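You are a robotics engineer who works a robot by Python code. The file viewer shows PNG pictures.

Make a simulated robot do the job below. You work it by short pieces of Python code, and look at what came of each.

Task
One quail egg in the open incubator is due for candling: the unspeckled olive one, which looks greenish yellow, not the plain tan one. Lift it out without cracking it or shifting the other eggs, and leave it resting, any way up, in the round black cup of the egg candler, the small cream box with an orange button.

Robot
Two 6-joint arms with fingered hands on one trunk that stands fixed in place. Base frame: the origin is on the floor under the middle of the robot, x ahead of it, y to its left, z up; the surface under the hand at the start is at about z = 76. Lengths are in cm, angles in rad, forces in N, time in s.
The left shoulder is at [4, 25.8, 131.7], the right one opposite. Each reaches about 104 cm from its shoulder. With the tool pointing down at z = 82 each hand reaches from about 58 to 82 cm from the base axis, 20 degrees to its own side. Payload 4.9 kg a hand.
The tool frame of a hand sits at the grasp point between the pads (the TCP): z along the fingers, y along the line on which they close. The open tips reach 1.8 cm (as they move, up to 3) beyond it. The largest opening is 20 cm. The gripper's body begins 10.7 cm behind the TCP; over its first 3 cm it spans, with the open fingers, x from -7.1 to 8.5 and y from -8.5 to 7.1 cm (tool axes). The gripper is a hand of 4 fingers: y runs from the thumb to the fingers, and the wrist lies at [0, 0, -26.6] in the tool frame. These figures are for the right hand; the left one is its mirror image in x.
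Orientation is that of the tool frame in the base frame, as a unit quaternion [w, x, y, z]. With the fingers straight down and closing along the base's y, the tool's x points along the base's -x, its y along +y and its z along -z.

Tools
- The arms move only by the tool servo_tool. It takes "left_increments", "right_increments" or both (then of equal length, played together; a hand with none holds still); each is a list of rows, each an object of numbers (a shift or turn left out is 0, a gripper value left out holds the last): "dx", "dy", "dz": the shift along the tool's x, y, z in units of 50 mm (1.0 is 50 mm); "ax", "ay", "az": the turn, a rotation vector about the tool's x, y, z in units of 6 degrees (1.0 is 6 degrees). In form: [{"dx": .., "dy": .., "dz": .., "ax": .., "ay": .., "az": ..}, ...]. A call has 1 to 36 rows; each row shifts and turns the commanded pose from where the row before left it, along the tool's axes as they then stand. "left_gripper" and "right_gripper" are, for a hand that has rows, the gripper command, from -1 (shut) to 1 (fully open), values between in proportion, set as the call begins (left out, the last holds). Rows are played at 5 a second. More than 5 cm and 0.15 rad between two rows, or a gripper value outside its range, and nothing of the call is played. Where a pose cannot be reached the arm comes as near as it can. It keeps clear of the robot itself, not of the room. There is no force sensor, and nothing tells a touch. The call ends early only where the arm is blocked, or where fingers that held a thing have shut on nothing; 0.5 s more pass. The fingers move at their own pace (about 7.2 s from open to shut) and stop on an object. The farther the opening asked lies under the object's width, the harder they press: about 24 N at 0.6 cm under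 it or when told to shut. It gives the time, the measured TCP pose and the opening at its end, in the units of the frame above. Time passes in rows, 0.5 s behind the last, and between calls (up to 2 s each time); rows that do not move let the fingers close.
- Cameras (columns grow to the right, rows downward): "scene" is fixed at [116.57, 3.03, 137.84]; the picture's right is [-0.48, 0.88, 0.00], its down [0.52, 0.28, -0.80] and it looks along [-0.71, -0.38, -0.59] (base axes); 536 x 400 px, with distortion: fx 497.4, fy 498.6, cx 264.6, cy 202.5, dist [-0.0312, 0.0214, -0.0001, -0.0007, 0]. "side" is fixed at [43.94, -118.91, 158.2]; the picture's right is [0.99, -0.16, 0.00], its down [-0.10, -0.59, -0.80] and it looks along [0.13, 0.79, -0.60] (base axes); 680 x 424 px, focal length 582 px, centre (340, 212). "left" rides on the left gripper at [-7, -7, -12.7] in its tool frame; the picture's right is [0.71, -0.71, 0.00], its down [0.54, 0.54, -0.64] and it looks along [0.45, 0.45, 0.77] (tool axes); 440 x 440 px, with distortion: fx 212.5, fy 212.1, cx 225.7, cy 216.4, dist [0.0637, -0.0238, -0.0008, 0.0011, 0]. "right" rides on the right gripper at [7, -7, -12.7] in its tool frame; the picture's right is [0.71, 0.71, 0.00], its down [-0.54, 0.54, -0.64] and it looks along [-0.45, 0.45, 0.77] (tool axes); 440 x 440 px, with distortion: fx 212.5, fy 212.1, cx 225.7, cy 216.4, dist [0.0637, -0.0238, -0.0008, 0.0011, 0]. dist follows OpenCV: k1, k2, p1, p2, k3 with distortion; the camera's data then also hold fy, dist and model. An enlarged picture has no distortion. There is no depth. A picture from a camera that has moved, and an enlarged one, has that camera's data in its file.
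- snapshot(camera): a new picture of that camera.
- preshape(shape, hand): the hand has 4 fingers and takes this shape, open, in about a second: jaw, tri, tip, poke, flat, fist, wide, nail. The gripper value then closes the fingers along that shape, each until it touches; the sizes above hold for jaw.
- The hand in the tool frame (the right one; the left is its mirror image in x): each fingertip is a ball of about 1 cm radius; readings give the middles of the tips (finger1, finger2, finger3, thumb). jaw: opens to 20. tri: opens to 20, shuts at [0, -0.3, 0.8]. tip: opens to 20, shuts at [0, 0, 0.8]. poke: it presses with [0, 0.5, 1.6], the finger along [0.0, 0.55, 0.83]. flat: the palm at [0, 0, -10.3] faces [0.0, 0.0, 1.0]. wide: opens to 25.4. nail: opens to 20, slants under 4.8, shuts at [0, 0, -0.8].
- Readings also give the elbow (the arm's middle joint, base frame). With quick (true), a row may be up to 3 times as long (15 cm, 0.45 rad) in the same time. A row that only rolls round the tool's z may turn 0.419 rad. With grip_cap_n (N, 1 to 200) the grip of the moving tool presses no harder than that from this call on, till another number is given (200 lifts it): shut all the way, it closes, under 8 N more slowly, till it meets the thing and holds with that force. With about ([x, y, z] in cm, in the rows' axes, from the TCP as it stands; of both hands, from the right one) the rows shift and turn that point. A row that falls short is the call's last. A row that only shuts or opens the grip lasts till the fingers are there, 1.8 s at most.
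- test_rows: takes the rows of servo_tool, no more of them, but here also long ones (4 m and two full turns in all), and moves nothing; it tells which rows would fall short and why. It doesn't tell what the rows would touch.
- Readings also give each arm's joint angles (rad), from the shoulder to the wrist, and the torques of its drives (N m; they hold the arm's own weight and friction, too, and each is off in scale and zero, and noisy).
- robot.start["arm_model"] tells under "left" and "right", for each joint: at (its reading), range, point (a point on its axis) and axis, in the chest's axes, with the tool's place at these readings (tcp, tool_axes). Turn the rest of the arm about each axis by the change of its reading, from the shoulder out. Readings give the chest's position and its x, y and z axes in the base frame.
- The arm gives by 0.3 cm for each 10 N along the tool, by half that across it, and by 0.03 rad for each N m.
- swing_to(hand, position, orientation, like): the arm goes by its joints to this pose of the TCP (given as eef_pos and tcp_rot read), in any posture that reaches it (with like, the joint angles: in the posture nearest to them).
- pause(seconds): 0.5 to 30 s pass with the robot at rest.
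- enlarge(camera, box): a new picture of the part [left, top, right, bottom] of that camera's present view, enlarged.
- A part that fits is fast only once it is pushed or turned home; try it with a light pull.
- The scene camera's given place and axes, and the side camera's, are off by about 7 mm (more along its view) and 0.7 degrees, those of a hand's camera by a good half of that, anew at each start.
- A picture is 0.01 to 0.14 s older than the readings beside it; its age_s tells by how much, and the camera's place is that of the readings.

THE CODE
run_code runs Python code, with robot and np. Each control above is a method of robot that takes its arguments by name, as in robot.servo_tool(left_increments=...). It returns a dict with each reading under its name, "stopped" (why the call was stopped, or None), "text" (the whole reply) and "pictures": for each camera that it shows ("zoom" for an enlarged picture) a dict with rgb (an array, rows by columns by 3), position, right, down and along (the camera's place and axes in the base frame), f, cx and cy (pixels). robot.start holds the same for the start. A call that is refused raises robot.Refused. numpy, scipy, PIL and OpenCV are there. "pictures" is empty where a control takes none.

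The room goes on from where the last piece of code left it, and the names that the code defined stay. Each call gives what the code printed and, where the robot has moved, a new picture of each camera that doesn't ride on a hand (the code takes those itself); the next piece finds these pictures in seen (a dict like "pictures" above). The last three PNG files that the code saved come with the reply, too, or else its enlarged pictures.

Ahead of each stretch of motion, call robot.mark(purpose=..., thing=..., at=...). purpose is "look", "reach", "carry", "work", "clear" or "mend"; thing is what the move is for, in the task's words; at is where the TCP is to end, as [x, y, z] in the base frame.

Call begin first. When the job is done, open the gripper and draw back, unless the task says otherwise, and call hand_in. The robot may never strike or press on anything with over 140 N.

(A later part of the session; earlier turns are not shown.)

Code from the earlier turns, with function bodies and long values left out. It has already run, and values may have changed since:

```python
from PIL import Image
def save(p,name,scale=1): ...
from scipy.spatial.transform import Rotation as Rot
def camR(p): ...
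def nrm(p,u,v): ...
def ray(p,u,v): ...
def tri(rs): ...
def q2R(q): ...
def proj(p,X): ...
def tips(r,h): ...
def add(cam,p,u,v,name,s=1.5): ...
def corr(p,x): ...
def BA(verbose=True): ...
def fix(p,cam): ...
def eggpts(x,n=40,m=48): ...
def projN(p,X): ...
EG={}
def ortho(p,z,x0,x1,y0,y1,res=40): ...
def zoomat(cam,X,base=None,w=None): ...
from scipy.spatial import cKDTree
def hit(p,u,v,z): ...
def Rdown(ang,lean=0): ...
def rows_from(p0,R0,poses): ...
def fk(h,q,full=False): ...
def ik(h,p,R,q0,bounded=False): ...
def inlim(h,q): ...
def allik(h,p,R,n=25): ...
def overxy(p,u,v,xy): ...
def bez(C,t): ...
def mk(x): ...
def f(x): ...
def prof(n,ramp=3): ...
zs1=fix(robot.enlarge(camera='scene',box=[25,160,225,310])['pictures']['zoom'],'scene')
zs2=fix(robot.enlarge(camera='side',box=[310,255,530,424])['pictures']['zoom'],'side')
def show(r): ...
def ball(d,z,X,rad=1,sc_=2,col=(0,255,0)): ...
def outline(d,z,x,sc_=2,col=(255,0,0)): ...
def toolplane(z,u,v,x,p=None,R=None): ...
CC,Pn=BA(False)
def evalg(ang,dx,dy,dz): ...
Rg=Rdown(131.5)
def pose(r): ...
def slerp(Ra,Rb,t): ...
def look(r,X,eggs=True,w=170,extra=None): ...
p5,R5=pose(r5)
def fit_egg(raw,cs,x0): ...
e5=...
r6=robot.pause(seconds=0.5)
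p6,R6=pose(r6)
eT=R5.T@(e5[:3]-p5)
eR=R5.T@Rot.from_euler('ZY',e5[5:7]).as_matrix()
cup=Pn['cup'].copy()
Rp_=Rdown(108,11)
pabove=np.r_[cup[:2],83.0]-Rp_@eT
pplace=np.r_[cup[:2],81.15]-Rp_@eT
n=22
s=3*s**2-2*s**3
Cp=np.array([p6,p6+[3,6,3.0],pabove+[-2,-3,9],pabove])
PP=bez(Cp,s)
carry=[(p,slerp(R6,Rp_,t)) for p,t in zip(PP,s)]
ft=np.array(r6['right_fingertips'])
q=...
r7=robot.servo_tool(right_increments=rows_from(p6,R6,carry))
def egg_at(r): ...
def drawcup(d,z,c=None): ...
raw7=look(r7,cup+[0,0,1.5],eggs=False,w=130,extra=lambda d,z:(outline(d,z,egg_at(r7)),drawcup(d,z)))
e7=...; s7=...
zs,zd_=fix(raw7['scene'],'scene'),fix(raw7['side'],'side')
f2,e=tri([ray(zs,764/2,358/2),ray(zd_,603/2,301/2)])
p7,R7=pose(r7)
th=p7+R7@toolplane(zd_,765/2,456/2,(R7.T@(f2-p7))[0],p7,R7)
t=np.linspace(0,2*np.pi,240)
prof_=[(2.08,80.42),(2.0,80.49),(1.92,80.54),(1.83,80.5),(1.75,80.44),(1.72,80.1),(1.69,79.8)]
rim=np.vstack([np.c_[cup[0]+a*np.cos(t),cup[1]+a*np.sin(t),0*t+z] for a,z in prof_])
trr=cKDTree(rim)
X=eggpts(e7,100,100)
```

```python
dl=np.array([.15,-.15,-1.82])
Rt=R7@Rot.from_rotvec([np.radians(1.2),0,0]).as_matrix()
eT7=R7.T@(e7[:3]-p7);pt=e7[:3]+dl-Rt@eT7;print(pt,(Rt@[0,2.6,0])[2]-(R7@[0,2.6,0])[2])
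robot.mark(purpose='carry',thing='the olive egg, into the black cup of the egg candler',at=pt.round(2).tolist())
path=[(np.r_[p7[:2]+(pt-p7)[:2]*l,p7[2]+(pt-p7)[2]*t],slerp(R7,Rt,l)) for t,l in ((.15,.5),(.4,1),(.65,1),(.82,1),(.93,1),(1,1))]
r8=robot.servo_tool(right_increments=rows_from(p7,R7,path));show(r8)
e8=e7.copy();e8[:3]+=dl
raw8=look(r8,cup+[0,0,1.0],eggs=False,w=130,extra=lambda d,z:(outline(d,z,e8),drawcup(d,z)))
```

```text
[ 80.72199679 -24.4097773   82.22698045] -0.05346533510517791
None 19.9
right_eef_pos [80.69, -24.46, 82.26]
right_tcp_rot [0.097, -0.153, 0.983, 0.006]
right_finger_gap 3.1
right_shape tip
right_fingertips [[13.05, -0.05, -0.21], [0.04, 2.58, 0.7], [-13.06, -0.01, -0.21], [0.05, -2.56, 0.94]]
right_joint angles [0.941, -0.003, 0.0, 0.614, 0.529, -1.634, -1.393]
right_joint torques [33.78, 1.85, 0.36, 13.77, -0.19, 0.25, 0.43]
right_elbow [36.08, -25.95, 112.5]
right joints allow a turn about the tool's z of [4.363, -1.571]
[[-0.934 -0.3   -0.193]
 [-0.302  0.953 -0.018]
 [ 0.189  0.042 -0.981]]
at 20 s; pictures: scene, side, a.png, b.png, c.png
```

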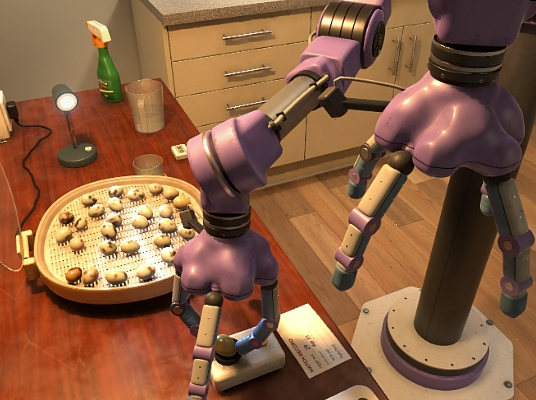

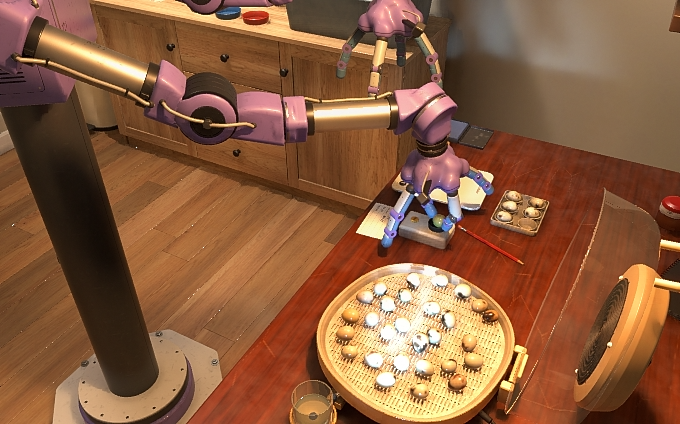

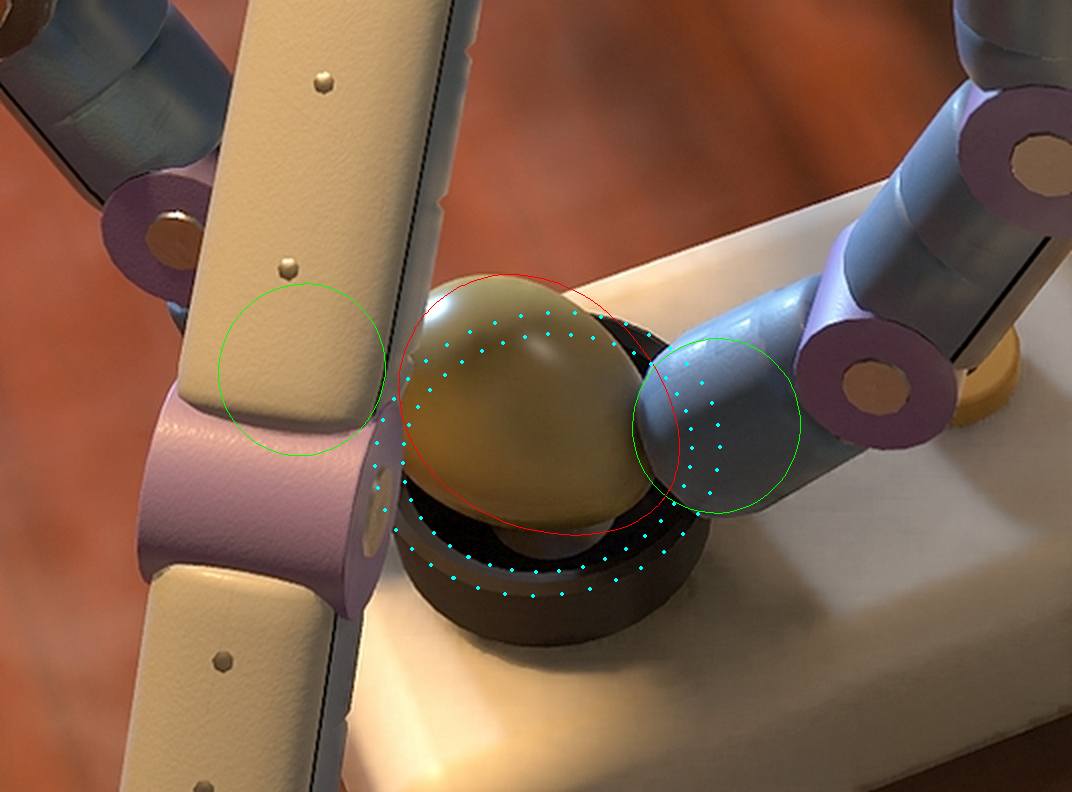

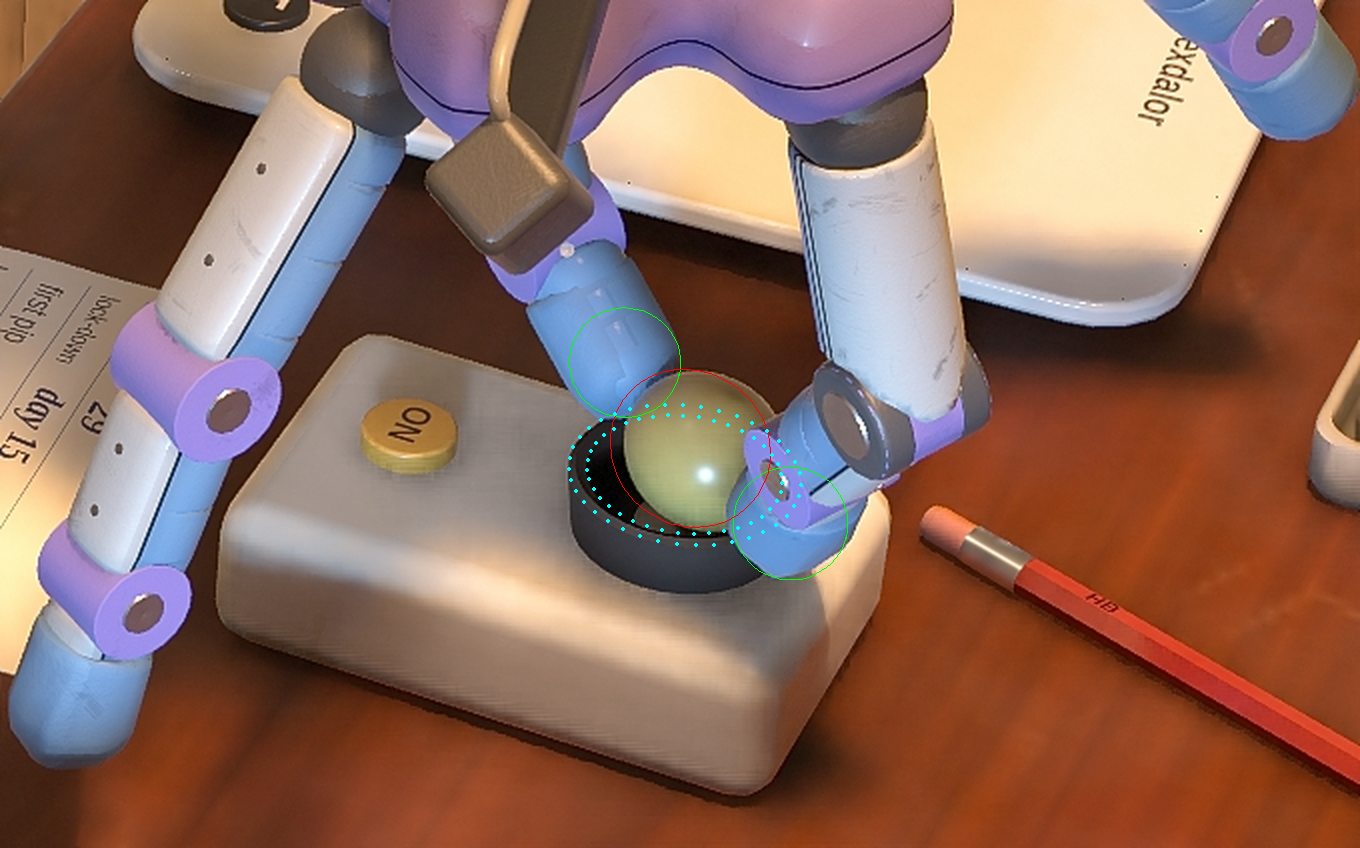

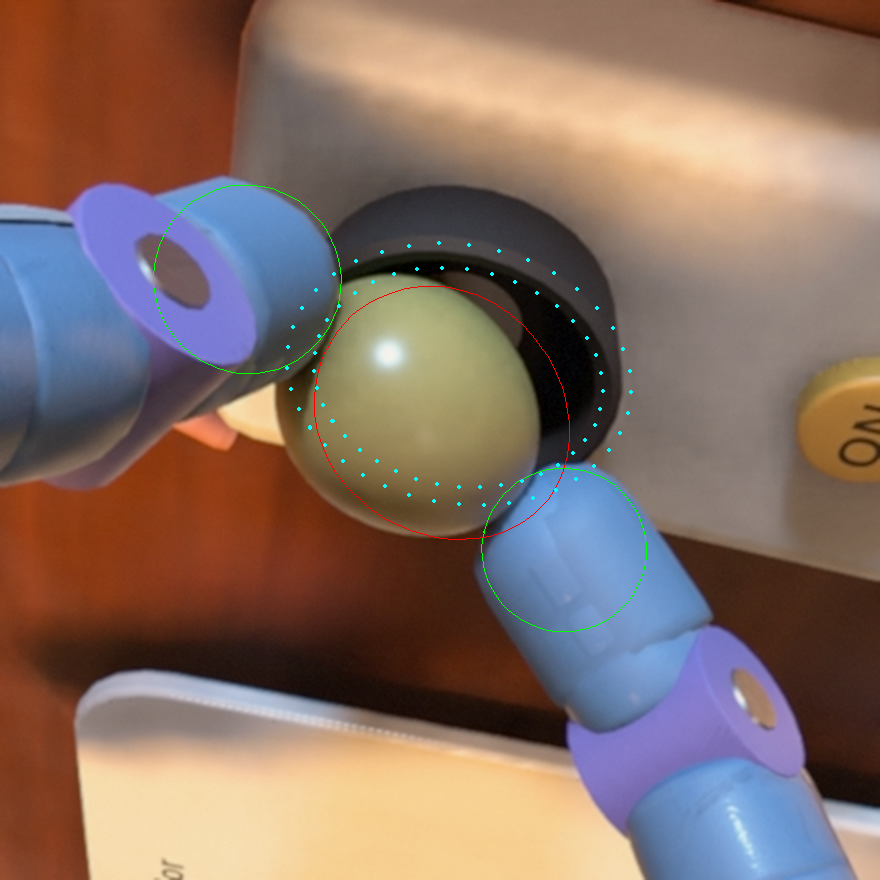

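```python
e8f,s8=fit_egg(raw8,{'scene':[(432,292),(460,278),(495,274),(545,286),(595,318),(635,365),(650,485),(622,514),(555,531),(490,525),(440,502),(408,475)],
 'side':[(624,445),(632,408),(660,380),(697,371),(735,381),(765,410),(725,530),(690,529),(655,510),(632,480)]},np.r_[80.8,-24.2,81.2,1.6,.3])
print(e8f[:3],np.degrees(e8f[5:7]),s8,'above floor',eggpts(e8f)[:,2].min()-79.37)
if np.linalg.norm(e8f[:2]-cup[:2])<.5 and eggpts(e8f)[:,2].min()-79.37<.6:
    robot.mark(purpose='clear',thing='the olive egg, left in the cup of the egg candler',at=r8['right_eef_pos'])
    r9=robot.servo_tool(right_increments=[{},{}],right_gripper=-0.54);show(r9)
    raw9=look(r9,cup+[0,0,1.0],eggs=False,w=130)
```

```text
[ 80.73435481 -24.32085794  81.2351447 ] [92.45550211 14.16209225] 0.6441559104720076 above floor 0.504127996509041
None 21.3
right_eef_pos [80.71, -24.4, 82.2]
right_tcp_rot [0.097, -0.153, 0.983, 0.005]
right_finger_gap 4.53
right_shape tip
right_fingertips [[14.49, 0.04, -1.28], [0.06, 3.31, 0.77], [-14.51, 0.02, -1.31], [0.02, -3.4, 0.76]]
right_joint angles [0.939, -0.003, 0.0, 0.614, 0.525, -1.628, -1.395]
right_joint torques [35.54, 0.8, 0.25, 15.95, -0.19, 0.19, 0.41]
right_elbow [35.89, -25.99, 112.23]
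right joints allow a turn about the tool's z of [4.363, -1.571]
[[-0.934 -0.3   -0.192]
 [-0.302  0.953 -0.02 ]
 [ 0.189  0.04  -0.981]]
at 21 s; pictures: scene, side, a.png, b.png, c.png
```

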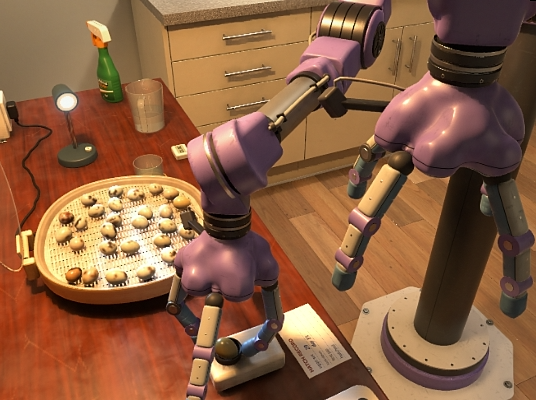

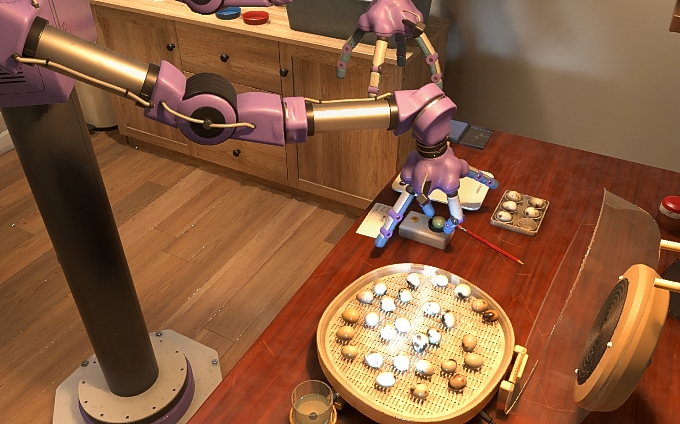

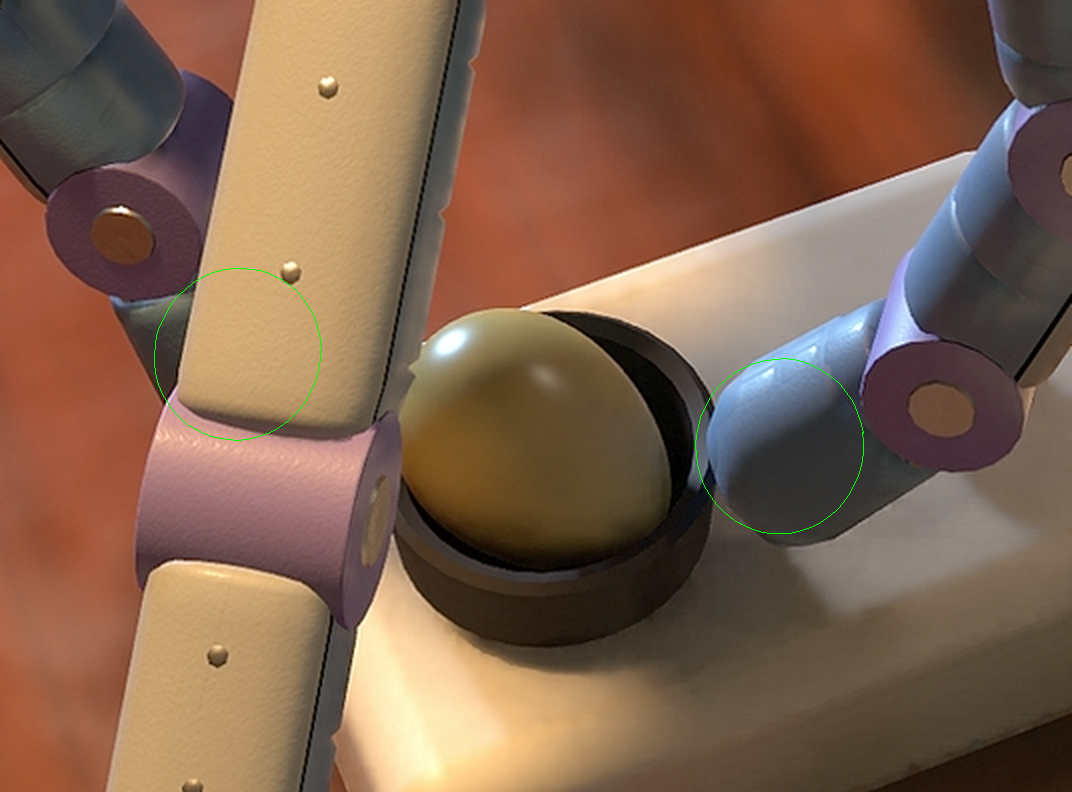

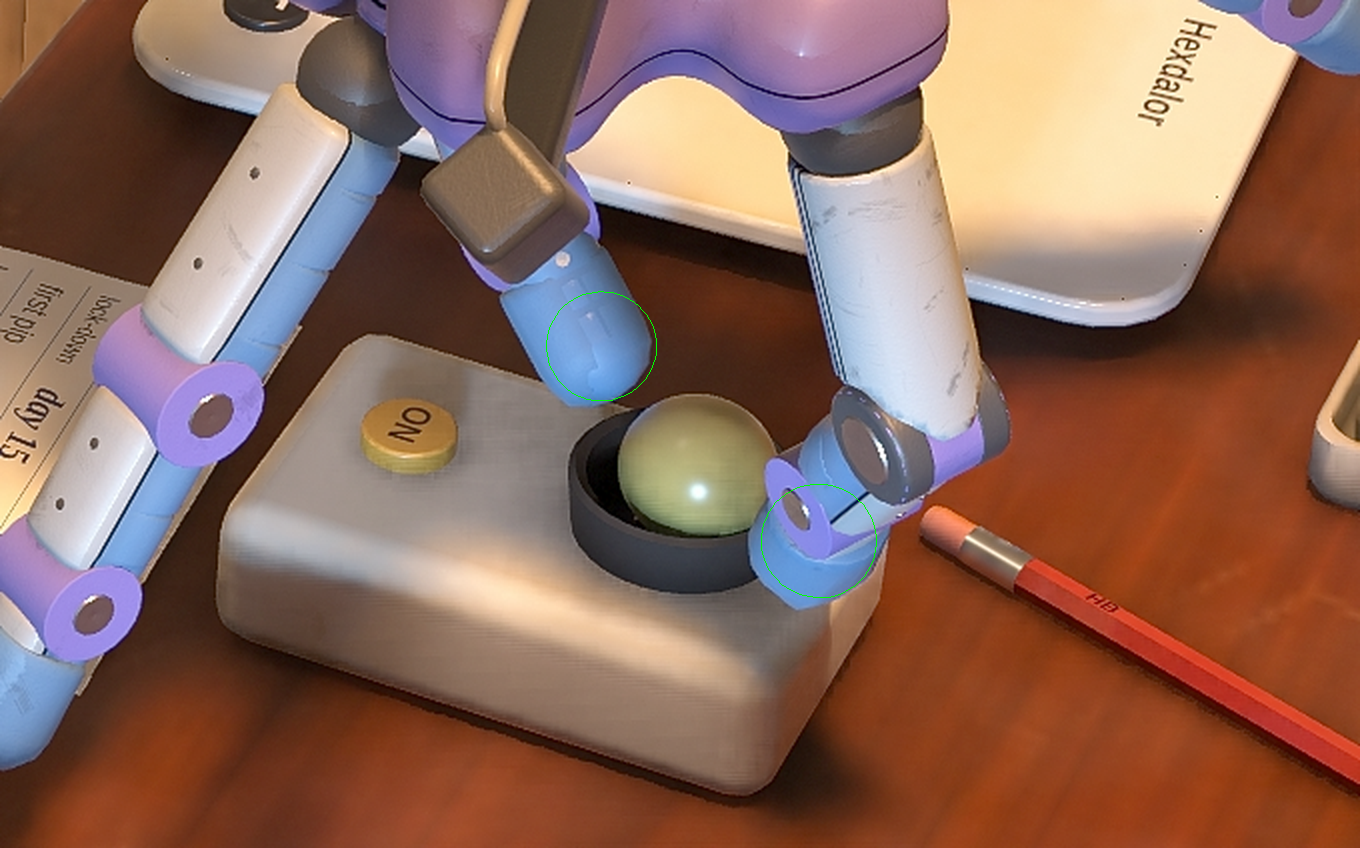

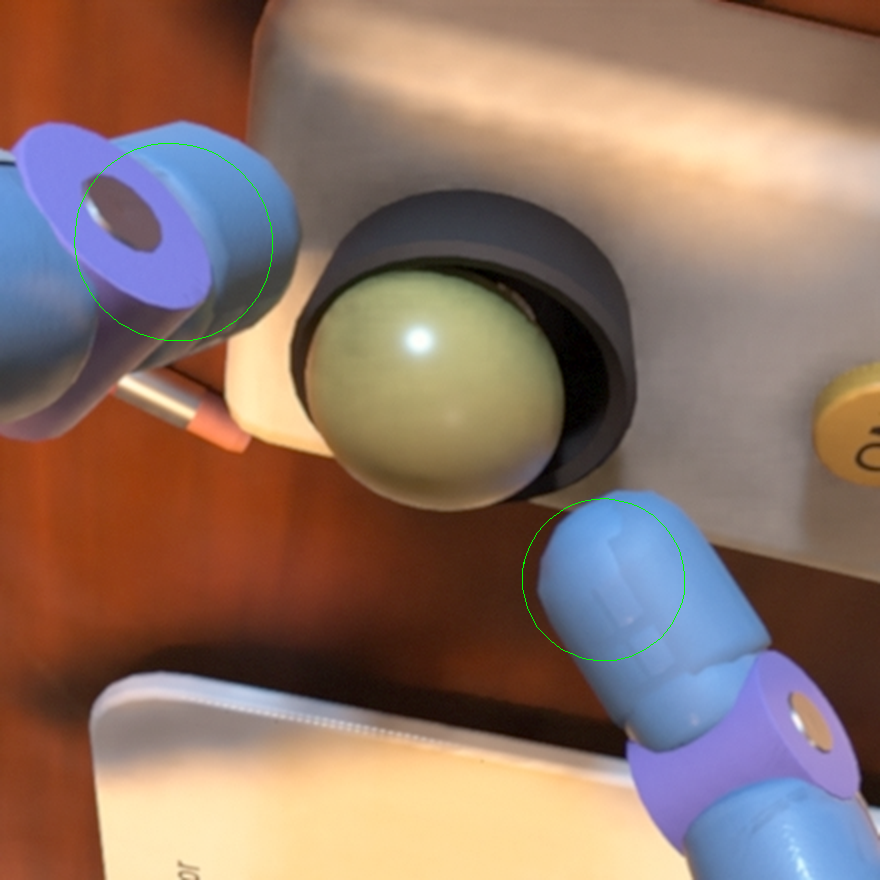

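```python
p9,R9=pose(r9);pe=p9+[-4,-2,14]
s=np.linspace(0,1,11)[1:];s=3*s**2-2*s**3
path=[(p,R9) for p in bez(np.array([p9,p9+[0,0,7],pe]),s)]
rows=rows_from(p9,R9,path);t_=robot.test_rows(right_increments=rows)['text'];print(t_)
if 'every row' in t_:
    robot.mark(purpose='clear',thing='the olive egg in the egg candler',at=pe.round(2).tolist())
    r10=robot.servo_tool(right_increments=rows,right_gripper=0.05);show(r10)
    a=zoomat('scene',cup);b=zoomat('side',cup)
    C=Image.new('RGB',(1216,424));C.paste(Image.fromarray(a['rgb']),(0,0));C.paste(Image.fromarray(b['rgb']),(536,0));C.save('a.png')
    n1=robot.enlarge(camera='scene',box=[25,160,225,310])['pictures']['zoom'];n2=robot.enlarge(camera='side',box=[310,255,530,424])['pictures']['zoom']
    for o,n,f_ in ((zs1,n1,'b.png'),(zs2,n2,'c.png')):
        A=o['rgb'].astype(float);B=n['rgb'].astype(float)
        Image.fromarray(np.hstack([B,np.clip(128+1.5*(B-A),0,255)]).astype(np.uint8)).save(f_)
```

```text
every row is in reach
right fingertips at the last pose, as now bent (base frame): [[62.9, -30.9, 94.7], [75.8, -23.3, 95.3], [90.0, -22.1, 100.2], [77.9, -29.6, 95.5]]
None 23.8
right_eef_pos [76.45, -26.51, 96.03]
right_tcp_rot [0.097, -0.153, 0.983, 0.005]
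right_finger_gap 10.36
right_shape tip
right_fingertips [[14.62, 0.05, -1.26], [-0.01, 6.18, 0.78], [-14.61, 0.0, -1.26], [-0.01, -6.2, 0.96]]
right_joint angles [0.834, 0.031, 0.0, 1.154, 0.88, -2.257, -1.066]
right_joint torques [34.52, 2.87, -0.04, 13.32, -0.32, 0.27, 0.39]
right_elbow [33.78, -26.71, 108.98]
right joints allow a turn about the tool's z of [4.014, -1.92]
[[-0.934 -0.3   -0.192]
 [-0.302  0.953 -0.02 ]
 [ 0.189  0.04  -0.981]]
at 24 s; pictures: scene, side, a.png, b.png, c.png
```

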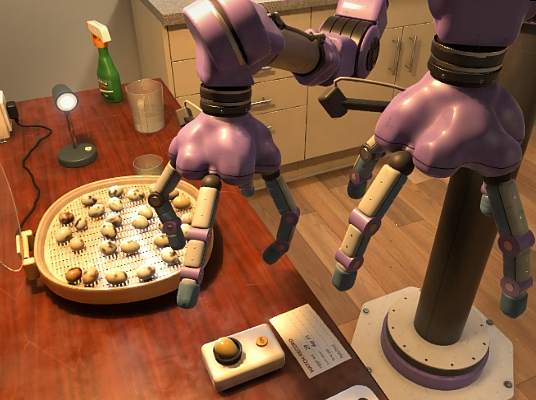

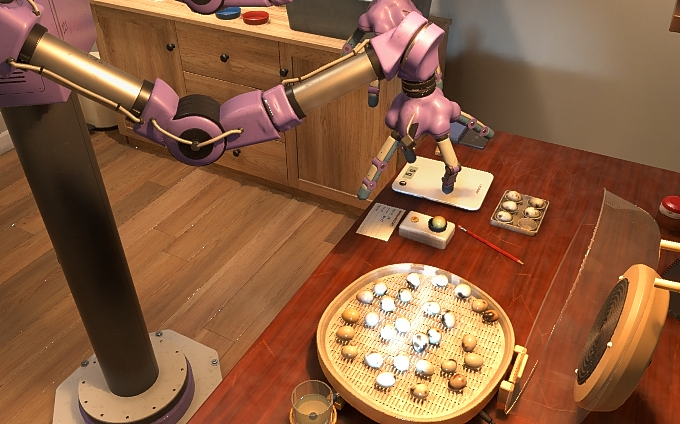

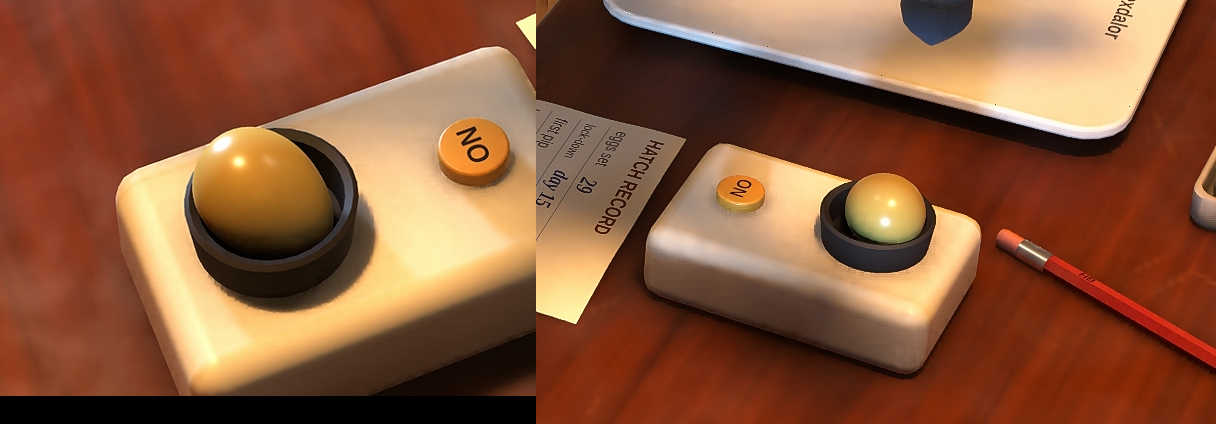

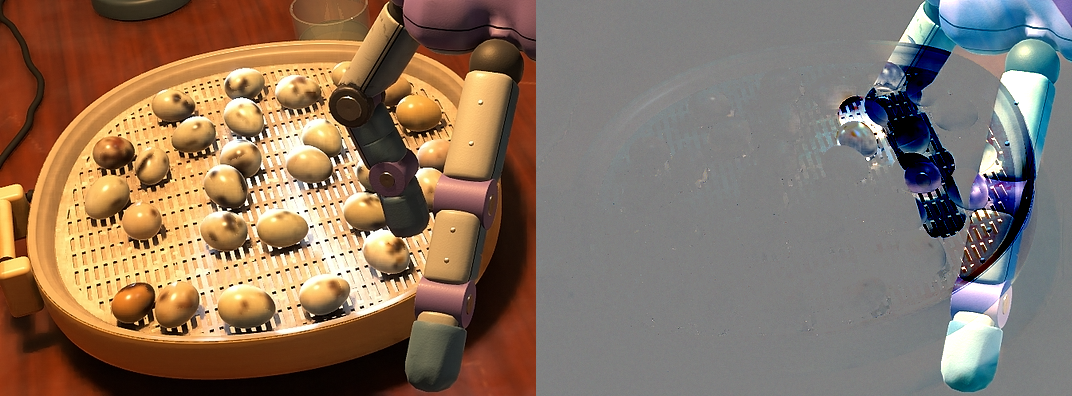

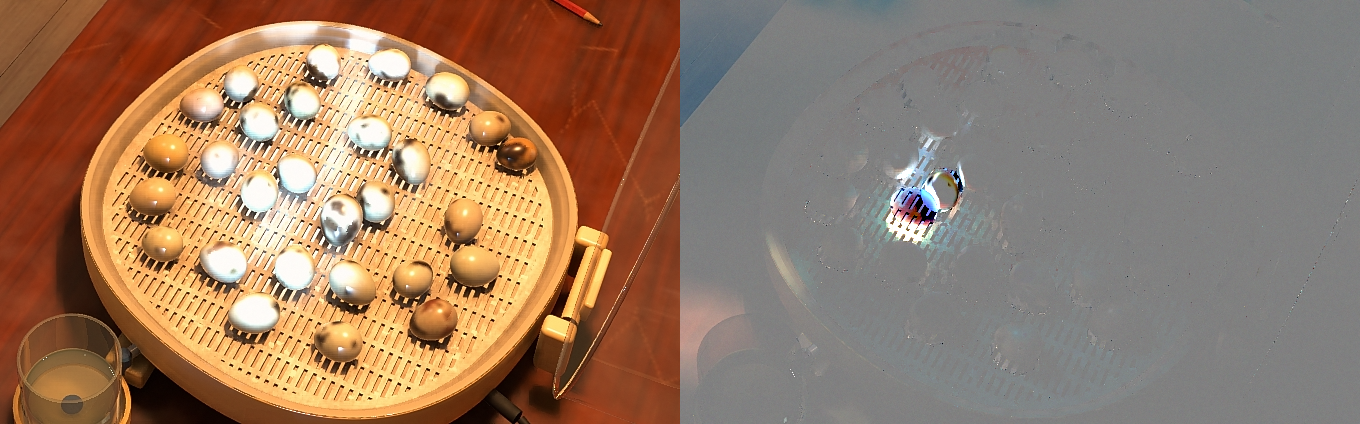

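Request:
hand_in()

```text
Handed in.
```

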